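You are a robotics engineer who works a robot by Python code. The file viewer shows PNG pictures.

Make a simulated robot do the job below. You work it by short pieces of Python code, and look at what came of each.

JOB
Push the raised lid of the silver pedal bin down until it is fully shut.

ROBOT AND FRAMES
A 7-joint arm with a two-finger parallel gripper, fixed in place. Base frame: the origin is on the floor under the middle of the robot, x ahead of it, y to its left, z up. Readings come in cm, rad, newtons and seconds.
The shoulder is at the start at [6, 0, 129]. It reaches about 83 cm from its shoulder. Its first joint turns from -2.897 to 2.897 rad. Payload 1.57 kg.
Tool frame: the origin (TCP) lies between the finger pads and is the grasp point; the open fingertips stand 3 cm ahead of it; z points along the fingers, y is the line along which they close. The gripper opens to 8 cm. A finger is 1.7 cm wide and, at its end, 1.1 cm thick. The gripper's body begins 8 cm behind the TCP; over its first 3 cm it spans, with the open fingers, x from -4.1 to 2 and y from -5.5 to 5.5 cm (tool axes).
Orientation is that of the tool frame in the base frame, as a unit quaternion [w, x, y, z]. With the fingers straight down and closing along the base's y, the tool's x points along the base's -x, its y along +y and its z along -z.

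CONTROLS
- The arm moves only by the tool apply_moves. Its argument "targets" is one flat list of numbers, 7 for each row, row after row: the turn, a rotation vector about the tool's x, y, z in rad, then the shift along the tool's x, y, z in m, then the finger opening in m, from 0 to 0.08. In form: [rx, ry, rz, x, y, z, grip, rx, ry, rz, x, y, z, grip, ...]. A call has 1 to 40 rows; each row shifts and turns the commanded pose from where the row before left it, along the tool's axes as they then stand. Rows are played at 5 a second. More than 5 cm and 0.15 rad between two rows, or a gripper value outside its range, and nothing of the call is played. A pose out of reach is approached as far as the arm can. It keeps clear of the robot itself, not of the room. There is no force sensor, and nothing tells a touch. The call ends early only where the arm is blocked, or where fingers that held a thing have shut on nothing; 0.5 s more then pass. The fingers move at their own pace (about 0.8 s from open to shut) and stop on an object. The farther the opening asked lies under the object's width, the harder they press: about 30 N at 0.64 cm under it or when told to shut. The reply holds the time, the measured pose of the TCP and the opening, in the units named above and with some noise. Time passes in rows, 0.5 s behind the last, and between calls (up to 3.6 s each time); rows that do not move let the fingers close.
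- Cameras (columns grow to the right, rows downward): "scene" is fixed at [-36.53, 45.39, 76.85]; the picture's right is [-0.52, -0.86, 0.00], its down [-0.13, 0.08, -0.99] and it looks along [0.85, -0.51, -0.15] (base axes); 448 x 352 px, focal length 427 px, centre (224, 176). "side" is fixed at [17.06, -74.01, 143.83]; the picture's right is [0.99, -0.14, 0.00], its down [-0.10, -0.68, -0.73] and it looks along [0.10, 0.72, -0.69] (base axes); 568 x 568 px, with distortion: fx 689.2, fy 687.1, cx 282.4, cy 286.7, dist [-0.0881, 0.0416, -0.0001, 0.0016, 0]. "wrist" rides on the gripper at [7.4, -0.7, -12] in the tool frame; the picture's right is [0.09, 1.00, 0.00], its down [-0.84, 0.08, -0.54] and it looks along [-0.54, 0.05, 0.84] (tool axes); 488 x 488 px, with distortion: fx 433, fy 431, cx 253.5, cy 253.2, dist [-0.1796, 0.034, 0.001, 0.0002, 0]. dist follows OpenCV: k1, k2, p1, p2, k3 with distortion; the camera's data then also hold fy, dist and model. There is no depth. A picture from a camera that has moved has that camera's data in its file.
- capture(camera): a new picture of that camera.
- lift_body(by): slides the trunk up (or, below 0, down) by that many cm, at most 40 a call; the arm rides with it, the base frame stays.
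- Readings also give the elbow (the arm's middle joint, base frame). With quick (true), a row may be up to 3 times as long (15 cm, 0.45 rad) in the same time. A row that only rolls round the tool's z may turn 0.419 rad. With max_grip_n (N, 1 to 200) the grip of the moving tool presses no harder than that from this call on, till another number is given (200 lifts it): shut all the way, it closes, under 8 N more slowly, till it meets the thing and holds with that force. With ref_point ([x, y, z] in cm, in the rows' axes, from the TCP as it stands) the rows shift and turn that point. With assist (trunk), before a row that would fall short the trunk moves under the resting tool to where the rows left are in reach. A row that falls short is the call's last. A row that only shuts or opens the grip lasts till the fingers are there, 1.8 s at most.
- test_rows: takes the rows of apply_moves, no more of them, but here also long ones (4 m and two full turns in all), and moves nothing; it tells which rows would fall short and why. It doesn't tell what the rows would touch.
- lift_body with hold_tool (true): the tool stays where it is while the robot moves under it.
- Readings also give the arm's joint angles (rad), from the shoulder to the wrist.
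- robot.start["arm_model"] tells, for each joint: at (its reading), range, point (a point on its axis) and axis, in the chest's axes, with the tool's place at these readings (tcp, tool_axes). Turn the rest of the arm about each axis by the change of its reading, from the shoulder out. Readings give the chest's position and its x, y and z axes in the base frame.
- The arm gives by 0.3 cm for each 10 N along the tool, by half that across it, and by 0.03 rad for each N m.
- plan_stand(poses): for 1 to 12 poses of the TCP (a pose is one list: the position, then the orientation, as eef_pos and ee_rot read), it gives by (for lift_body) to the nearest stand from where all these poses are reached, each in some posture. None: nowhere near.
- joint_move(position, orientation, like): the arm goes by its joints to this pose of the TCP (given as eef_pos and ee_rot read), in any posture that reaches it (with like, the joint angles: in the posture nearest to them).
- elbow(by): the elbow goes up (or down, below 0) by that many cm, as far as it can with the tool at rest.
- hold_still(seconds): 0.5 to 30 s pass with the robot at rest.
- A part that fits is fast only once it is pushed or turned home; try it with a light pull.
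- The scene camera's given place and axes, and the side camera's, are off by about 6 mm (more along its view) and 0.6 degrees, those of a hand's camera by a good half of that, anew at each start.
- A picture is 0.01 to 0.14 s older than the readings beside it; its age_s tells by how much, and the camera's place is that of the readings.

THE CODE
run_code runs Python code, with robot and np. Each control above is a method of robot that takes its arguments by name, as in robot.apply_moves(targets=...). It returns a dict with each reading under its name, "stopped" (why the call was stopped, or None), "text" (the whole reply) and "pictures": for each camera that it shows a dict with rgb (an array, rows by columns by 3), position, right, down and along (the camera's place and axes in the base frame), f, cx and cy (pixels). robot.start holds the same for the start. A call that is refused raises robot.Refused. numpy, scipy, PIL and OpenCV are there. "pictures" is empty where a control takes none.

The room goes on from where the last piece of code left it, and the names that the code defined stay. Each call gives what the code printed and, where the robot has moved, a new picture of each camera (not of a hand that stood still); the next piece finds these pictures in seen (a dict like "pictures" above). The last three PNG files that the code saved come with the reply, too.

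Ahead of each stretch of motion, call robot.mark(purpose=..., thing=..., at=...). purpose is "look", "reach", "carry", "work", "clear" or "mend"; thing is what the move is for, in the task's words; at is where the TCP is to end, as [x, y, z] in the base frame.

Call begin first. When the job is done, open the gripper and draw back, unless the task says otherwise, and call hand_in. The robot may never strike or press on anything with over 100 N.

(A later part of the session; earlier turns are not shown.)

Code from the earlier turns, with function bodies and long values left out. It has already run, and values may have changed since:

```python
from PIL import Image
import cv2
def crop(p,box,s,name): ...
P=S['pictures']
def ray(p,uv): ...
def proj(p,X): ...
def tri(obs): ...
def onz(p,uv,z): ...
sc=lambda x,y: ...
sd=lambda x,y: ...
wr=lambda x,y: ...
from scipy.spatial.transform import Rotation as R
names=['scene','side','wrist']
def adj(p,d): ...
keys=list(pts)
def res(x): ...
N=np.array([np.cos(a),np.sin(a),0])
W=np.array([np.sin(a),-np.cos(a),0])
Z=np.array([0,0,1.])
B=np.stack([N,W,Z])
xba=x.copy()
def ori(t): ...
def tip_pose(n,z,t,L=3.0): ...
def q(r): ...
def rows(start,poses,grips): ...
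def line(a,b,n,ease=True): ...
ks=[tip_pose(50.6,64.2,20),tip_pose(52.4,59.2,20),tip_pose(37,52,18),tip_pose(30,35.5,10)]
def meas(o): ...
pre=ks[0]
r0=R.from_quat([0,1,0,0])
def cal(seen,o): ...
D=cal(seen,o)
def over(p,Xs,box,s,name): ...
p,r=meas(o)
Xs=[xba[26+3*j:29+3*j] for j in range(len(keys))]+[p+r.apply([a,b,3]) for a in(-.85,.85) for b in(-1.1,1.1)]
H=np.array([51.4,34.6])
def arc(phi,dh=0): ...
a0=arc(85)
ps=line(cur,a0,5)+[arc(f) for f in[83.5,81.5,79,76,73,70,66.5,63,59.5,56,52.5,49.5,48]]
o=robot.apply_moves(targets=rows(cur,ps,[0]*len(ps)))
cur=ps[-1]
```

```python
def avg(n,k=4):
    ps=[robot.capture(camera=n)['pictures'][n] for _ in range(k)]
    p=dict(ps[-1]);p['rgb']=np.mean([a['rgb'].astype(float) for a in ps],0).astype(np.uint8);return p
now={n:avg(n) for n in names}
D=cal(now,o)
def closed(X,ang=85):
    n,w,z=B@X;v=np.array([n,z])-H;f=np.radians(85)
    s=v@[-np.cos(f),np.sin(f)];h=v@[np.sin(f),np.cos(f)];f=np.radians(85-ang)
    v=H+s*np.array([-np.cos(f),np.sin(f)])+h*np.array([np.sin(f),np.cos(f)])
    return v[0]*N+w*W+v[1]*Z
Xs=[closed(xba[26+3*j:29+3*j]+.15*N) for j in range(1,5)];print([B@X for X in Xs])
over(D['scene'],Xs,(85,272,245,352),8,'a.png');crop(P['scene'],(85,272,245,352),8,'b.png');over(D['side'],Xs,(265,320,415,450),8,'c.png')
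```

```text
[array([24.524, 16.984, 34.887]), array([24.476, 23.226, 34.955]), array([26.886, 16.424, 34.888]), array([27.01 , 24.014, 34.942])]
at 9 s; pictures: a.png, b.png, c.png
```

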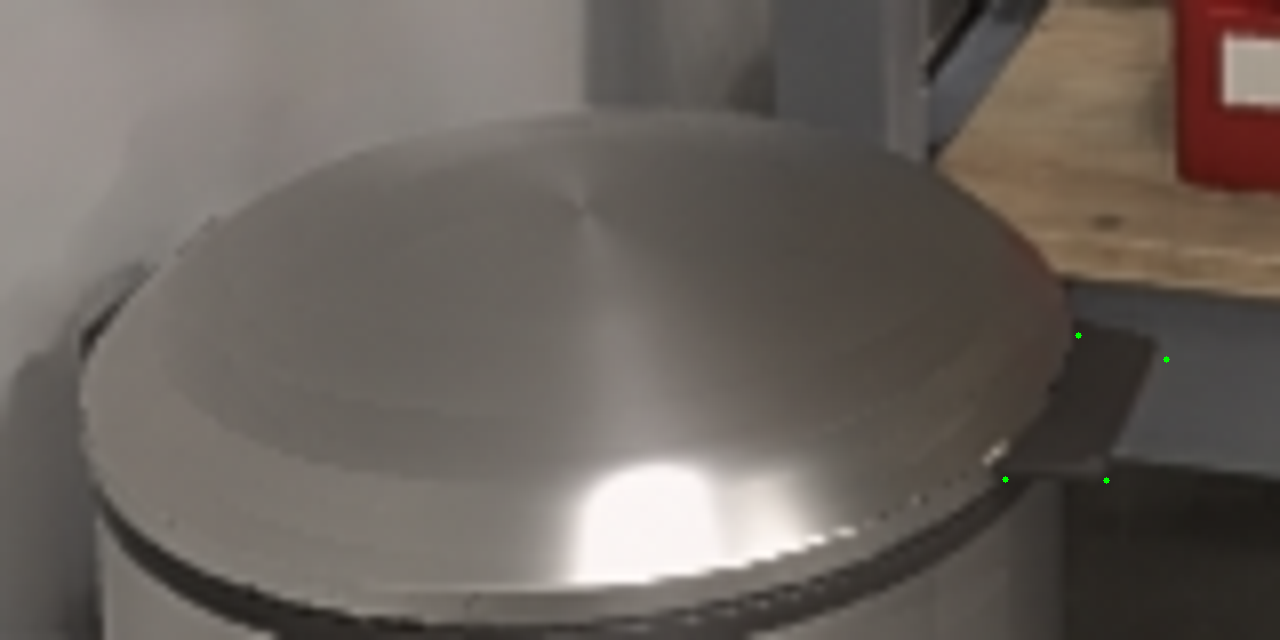

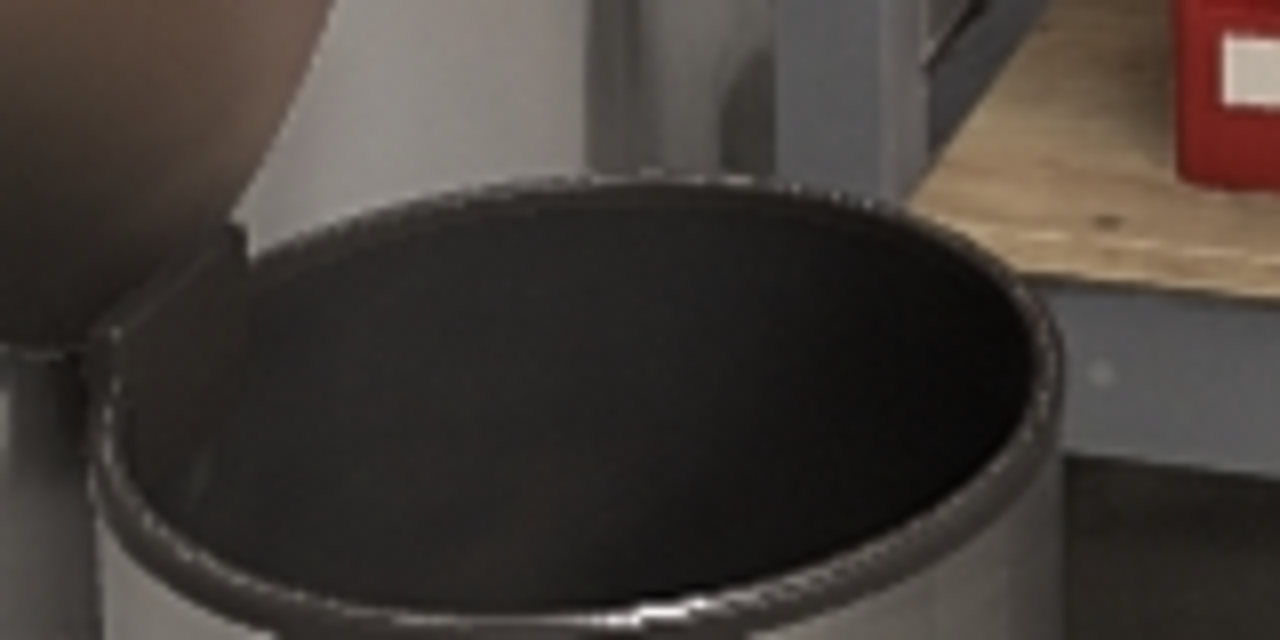

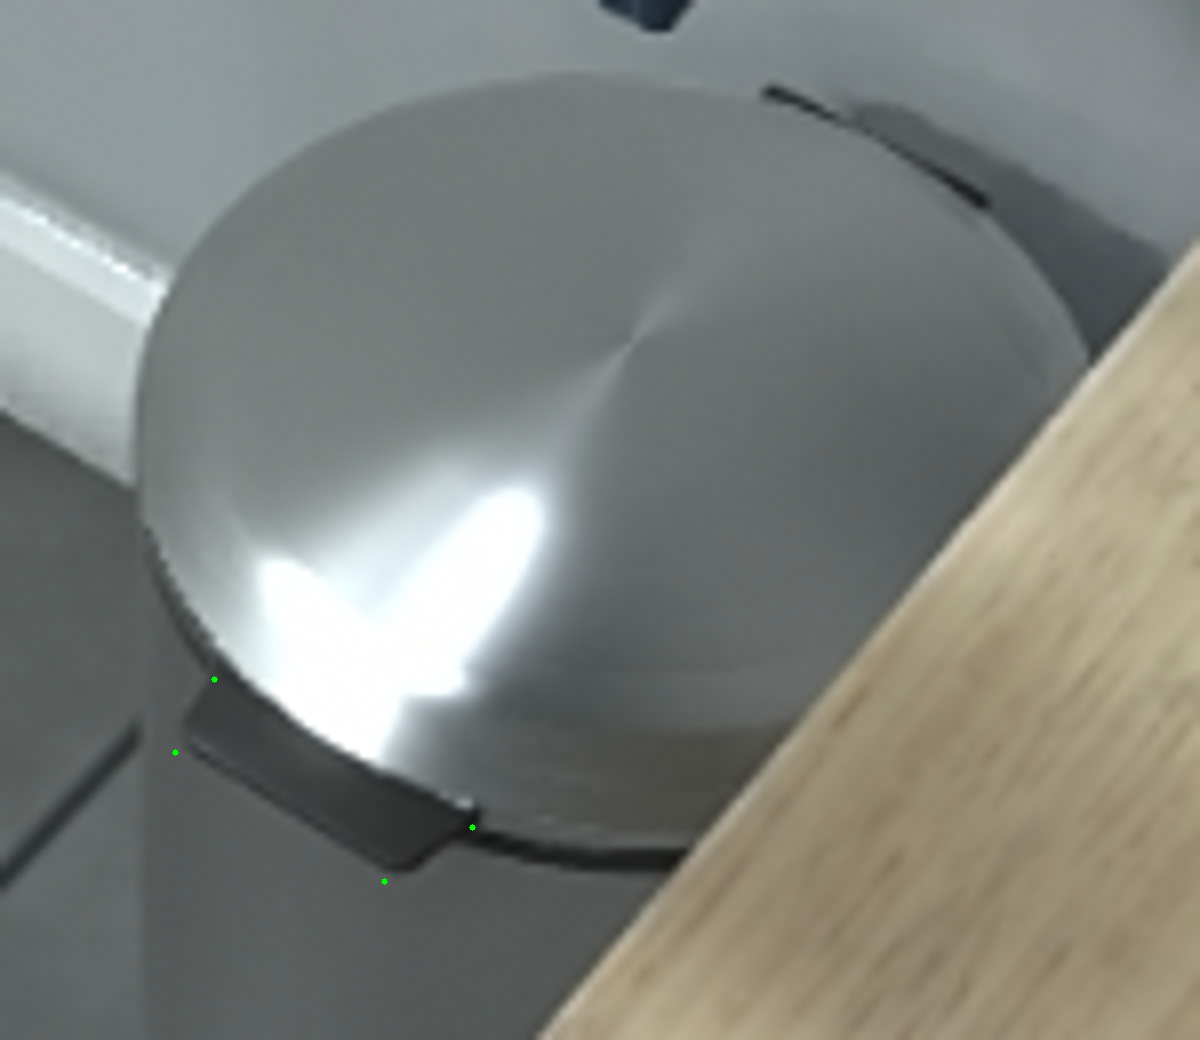

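```python
def pair(n,box,s,name):
    ims=[]
    for p in(P[n],now[n]):
        a=np.clip(p['rgb'].astype(float)*1.9,0,255).astype(np.uint8)
        ims.append(np.array(Image.fromarray(a).crop(box).resize(((box[2]-box[0])*s,(box[3]-box[1])*s),Image.BICUBIC)))
    Image.fromarray(np.vstack(ims)).save(name)
pair('scene',(90,312,235,352),10,'a.png');pair('side',(275,375,360,435),10,'b.png')
for n,angs in(('scene',[-75,-60,-45,-30,15,30,40]),('side',[40,50,60,120,130,135])):
    g=now[n]['rgb'].astype(np.float32).mean(2)
    for a in angs:
        f=np.radians(a);c=xba[22:25]+12.25*(-np.cos(f)*W-np.sin(f)*N)
        uv=proj(D[n],np.array([c+Z*d for d in np.arange(-1.6,1.3,.2)]))-.5
        print(n,a,cv2.remap(g,uv[:,:1].astype(np.float32),uv[:,1:].astype(np.float32),cv2.INTER_LINEAR).ravel().astype(int))
```

```text
scene -75 [114 114 115 115 116 116 116 116 117 116 116 116 117 118 116]
scene -60 [ 74  86 101 109 113 117 116 115 116 117 118 118 118 118 117]
scene -45 [109  96  78  58  50  59  86 110 115 113 115 116 116 115 115]
scene -30 [116 120 115  61  39  41  36  67 120 122 117 108 115 114 115]
scene 15 [  0   0   0   0   0   0   0  43  60  95  95  94  98 146 134]
scene 30 [  0   0   0   0   0  10  69  71  76  99 119 122 141 199 244]
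scene 40 [  0   0   0  45  83  55  56  68  66  89 114 113 131 209 244]
side 40 [106 108 107 107 107 107 107 108 110 112 113 114 114 114 115]
side 50 [ 81  78  79  81  84  85  86  88  96 107 113 119 125 125 124]
side 60 [ 86  83  76  70  66  67  70  77  84  93 100 114 137 149 155]
side 120 [83 84 86 88 65 38 34 37 47 65 82 84 87 90 83]
side 130 [137 136 136 128 115  85  63  44  41  46  74  84  83  77  73]
side 135 [120 123 126 129 130 130 131 130 128 131 134 140 147 153 151]
at 9 s; pictures: a.png, b.png
```

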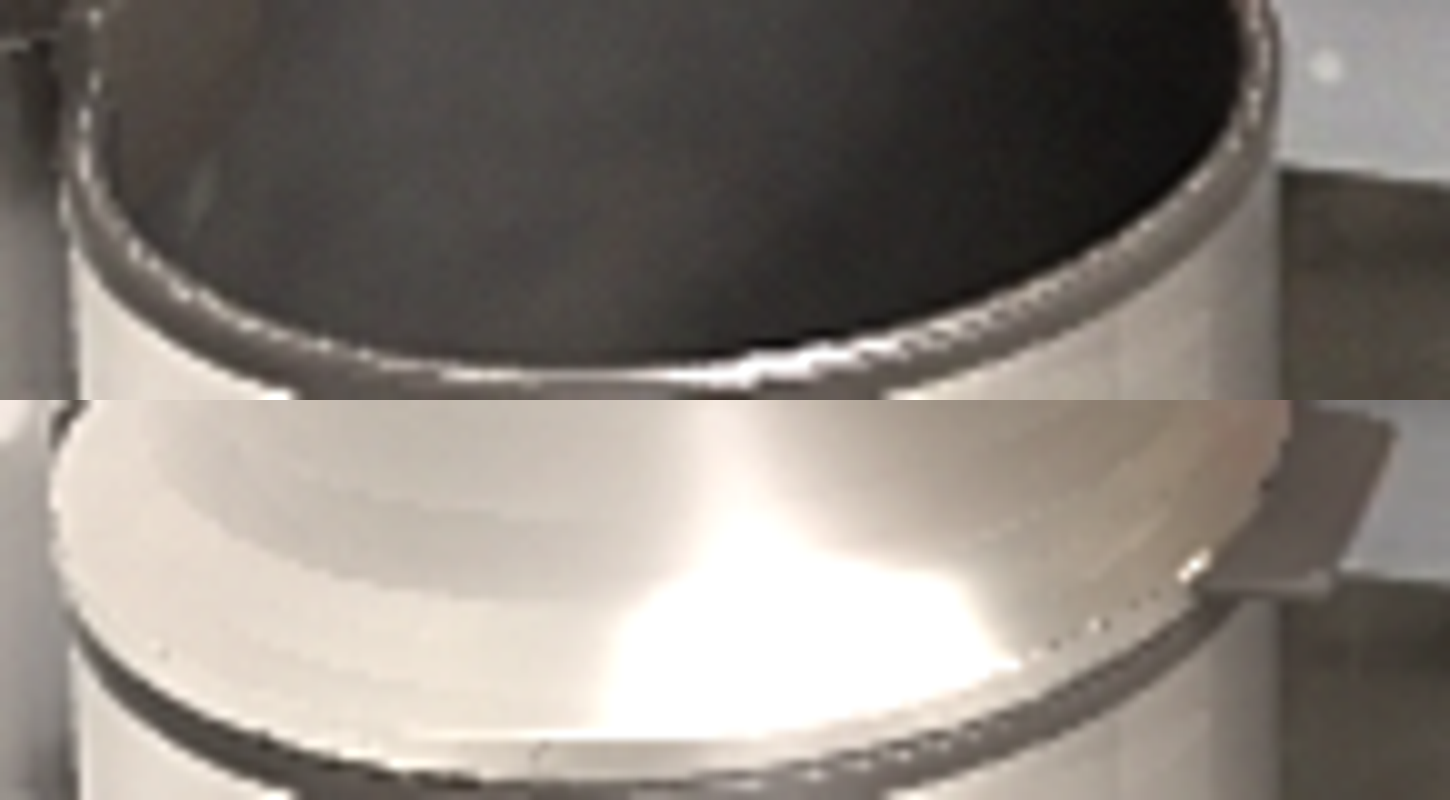

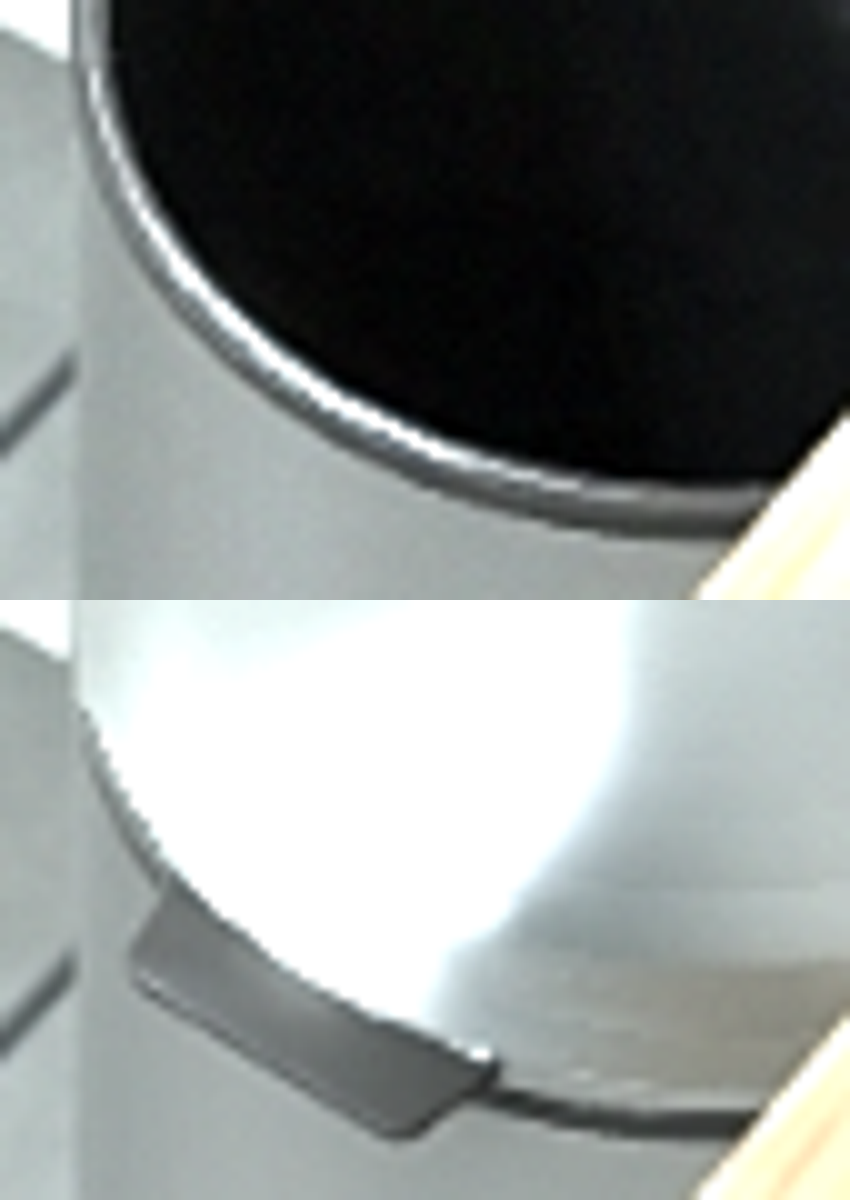

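```python
now={n:avg(n,10) for n in names};D=cal(now,o)
def cyl(p,uv,rad):
    oo,v=ray(p,uv);d=oo[:2]-xba[22:24];A=v[:2]@v[:2];b=d@v[:2];c=d@d-rad**2
    t=(-b-np.sqrt(b*b-A*c))/A;return B@(oo+t*v)
def band(n,cols,rng):
    g=now[n]['rgb'].astype(float).mean(2)
    for u in cols:
        vs=[v for v in np.arange(*rng) if abs(np.nan_to_num(cyl(D[n],(u+.5,v+.5),12.3)[2])-33.9)<(1.3 if n=='scene' else 1.8)]
        if len(vs)<6:continue
        pr=g[vs,u];d=np.diff(pr);m=np.argmin(pr)
        lo=np.clip(d[m:m+4],0,None);i0=max(0,m-5);hi=np.clip(-d[i0:m],0,None)
        if lo.sum()==0 or hi.sum()==0:continue
        vl=vs[0]+1+(lo**2@np.arange(m,m+len(lo)))/(lo**2).sum();vh=vs[0]+1+(hi**2@np.arange(i0,m))/(hi**2).sum()
        print(n,u,'rim low',cyl(D[n],(u+.5,vl),12.3)[[0,2]],'lid low',cyl(D[n],(u+.5,vh),12.5)[[0,2]],pr.astype(int))
import warnings;warnings.simplefilter('ignore')
band('scene',list(range(102,120,3))+list(range(182,210,3)),(315,352))
band('side',list(range(284,292,2))+list(range(327,348,3)),(380,435))
print('apex',B@tri([(D['scene'],(85+585/8,272+210/8)),(D['side'],(265+630/8,320+345/8)),(D['wrist'],(262.5,72.5))])[0])
crop(now['scene'],(160,300,235,352),16,'a.png');crop(now['scene'],(90,300,165,352),16,'b.png')
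```

```text
scene 102 rim low [46.557 33.186] lid low [46.241 34.339] [115 116 113 116 117  85  43  42  44  64 109 116 112]
scene 105 rim low [45.537 33.281] lid low [45.282 34.349] [121 116 120 122 100  40  40  41  54 110 120 115]
scene 108 rim low [44.644 33.288] lid low [44.42  34.415] [118 120 122 125  75  38  41  38  51 112 120 116]
scene 111 rim low [43.83  33.269] lid low [43.629 34.389] [116 118 119 122 113  42  39  41  37  71 120 117 114]
scene 114 rim low [43.068 33.289] lid low [42.883 34.434] [115 117 118 120 120  47  41  41  35  51 120 116]
scene 117 rim low [42.348 33.321] lid low [42.178 34.453] [118 118 119 122 112  43  41  41  34  54 134]
scene 182 rim low [30.797 33.439] lid low [30.716 34.61 ] [119 120 119  72  76  59  54  52  82 122]
scene 185 rim low [30.363 33.427] lid low [30.284 34.488] [122 118 117 103  71  59  54  50  72 112 109]
scene 188 rim low [29.936 33.466] lid low [29.857 34.563] [113 113 114  91  64  57  53  51  76 106 103 100]
scene 191 rim low [29.518 33.452] lid low [29.438 34.571] [113 108 108  81  52  55  51  50  73  99  96  95  94]
scene 194 rim low [29.108 33.48 ] lid low [29.028 34.593] [101 100  99  70  53  52  51  48  77  91  89  90  91]
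scene 197 rim low [28.707 34.212] lid low [28.628 34.639] [91 92 92 74 46 56 52 48 50 86 86 84 84]
scene 200 rim low [28.322 33.579] lid low [28.239 34.668] [85 88 88 58 46 52 49 49 69 81 79 78 80]
scene 203 rim low [27.951 33.621] lid low [27.864 34.654] [83 84 86 67 46 50 50 48 64 82 82 81 81]
scene 206 rim low [27.6  33.71] lid low [27.508 34.663] [75 77 78 62 41 48 48 47 62 78 78 77 77]
scene 209 rim low [27.279 33.565] lid low [27.176 35.058] [74 44 48 51 37 42 42 44 63 73 72 71]
side 284 rim low [29.442 33.025] lid low [28.898 35.483] [129 124 110  89  88  85  77  72  82  89  91]
side 286 rim low [28.697 33.26 ] lid low [28.291 35.557] [145 146 106  97  78  70  68  76  83  87  87]
side 288 rim low [28.199 33.301] lid low [27.86  35.456] [150 143  87  80  74  61  65  80  88  87  86]
side 290 rim low [27.835 33.445] lid low [27.536 35.554] [182 129  82  86  69  56  67  84  80  66  60]
side 327 rim low [27.557 33.603] lid low [27.365 34.844] [90 85 84 86 34 28 40 83 84 83 84 84]
side 330 rim low [27.774 33.544] lid low [27.581 34.757] [85 84 87 75 33 33 51 87 84 84 84]
side 333 rim low [28.012 33.657] lid low [27.817 34.81 ] [96 84 86 63 37 33 81 85 85 85 84]
side 336 rim low [28.277 33.557] lid low [28.077 34.798] [78 87 88 71 40 34 54 88 85 84 84]
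side 339 rim low [28.562 33.583] lid low [28.36  34.747] [77 89 84 85 54 32 37 82 84 83 84]
side 342 rim low [28.869 33.635] lid low [28.658 34.895] [75 86 88 43 31 37 76 86 84 84 85]
side 345 rim low [29.199 33.642] lid low [28.981 34.94 ] [ 74  87  90  39  30  36  71  85  80  78 114]
apex [39.256 20.143 38.736]
at 9 s; pictures: a.png, b.png
```

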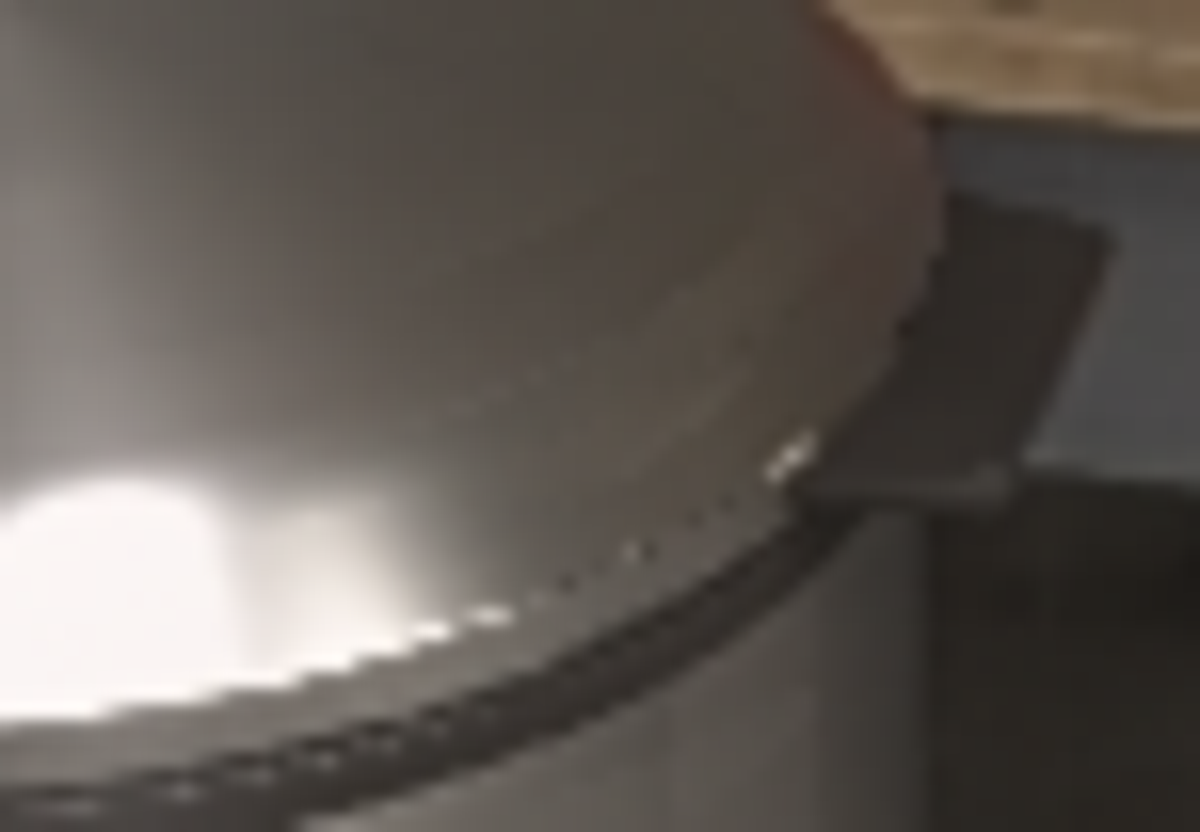

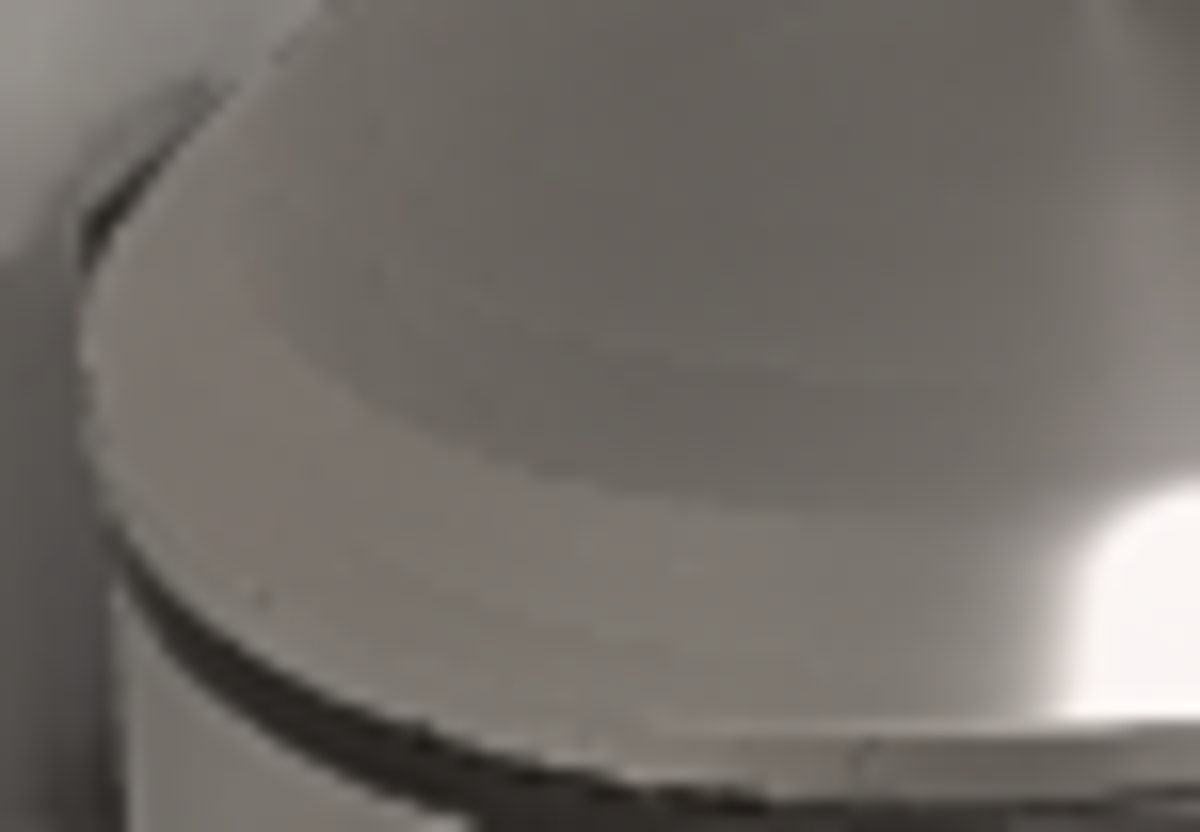

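```python
end=(cur[0]-8*cur[1].as_matrix()[:,2],cur[1])
robot.mark(purpose='clear',thing='lid of the silver pedal bin',at=[float(v) for v in end[0]])
o=robot.apply_moves(targets=rows(cur,line(cur,end,5),[.02,.04,.06,.08,.08]));cur=end;print(o['text'])
```

```text
t: 10.7
eef_pos: [39.08, 10.59, 63.06]
ee_rot: [0.137, -0.379, 0.913, 0.056]
grip_width: 8.0
joint angles: [-0.199, -0.12, -0.007, 1.983, 0.159, -1.611, -0.557]
elbow: [5.16, 0.02, 78.71]
joints allow a turn about the tool's z of: [3.491, -2.443]
trunk travel left (down, up): [-46.5, 52.5]
chest position: [0.01, -0.05, 109.08]
chest axes: [[1.0, 0.0, 0.0], [0.0, 1.0, 0.0], [0.0, 0.0, 1.0]]
at 11 s; pictures: scene, wrist, side
```

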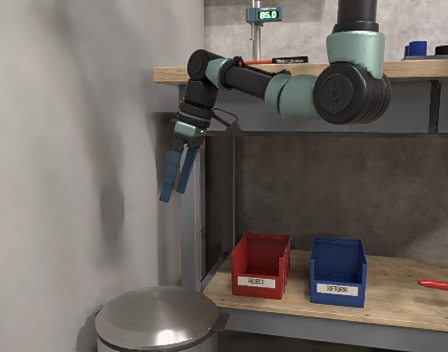

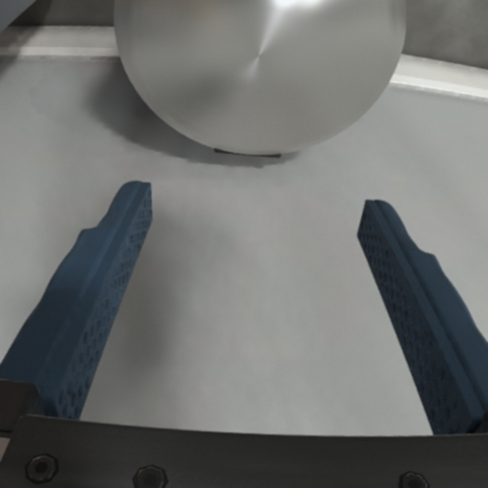

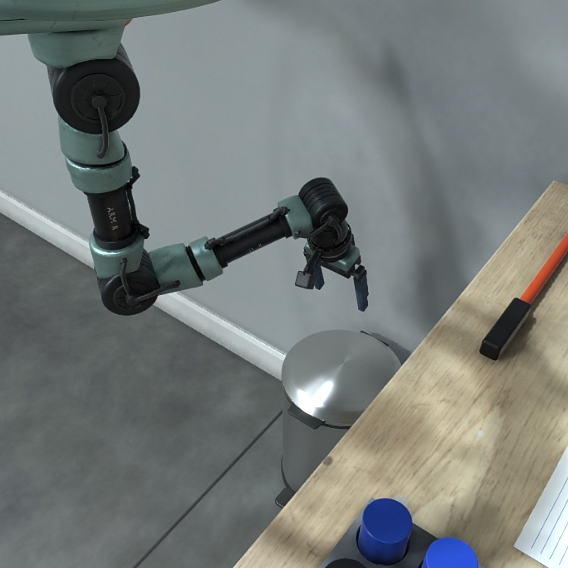

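Request:
hand_in()

```text
Handed in.
```

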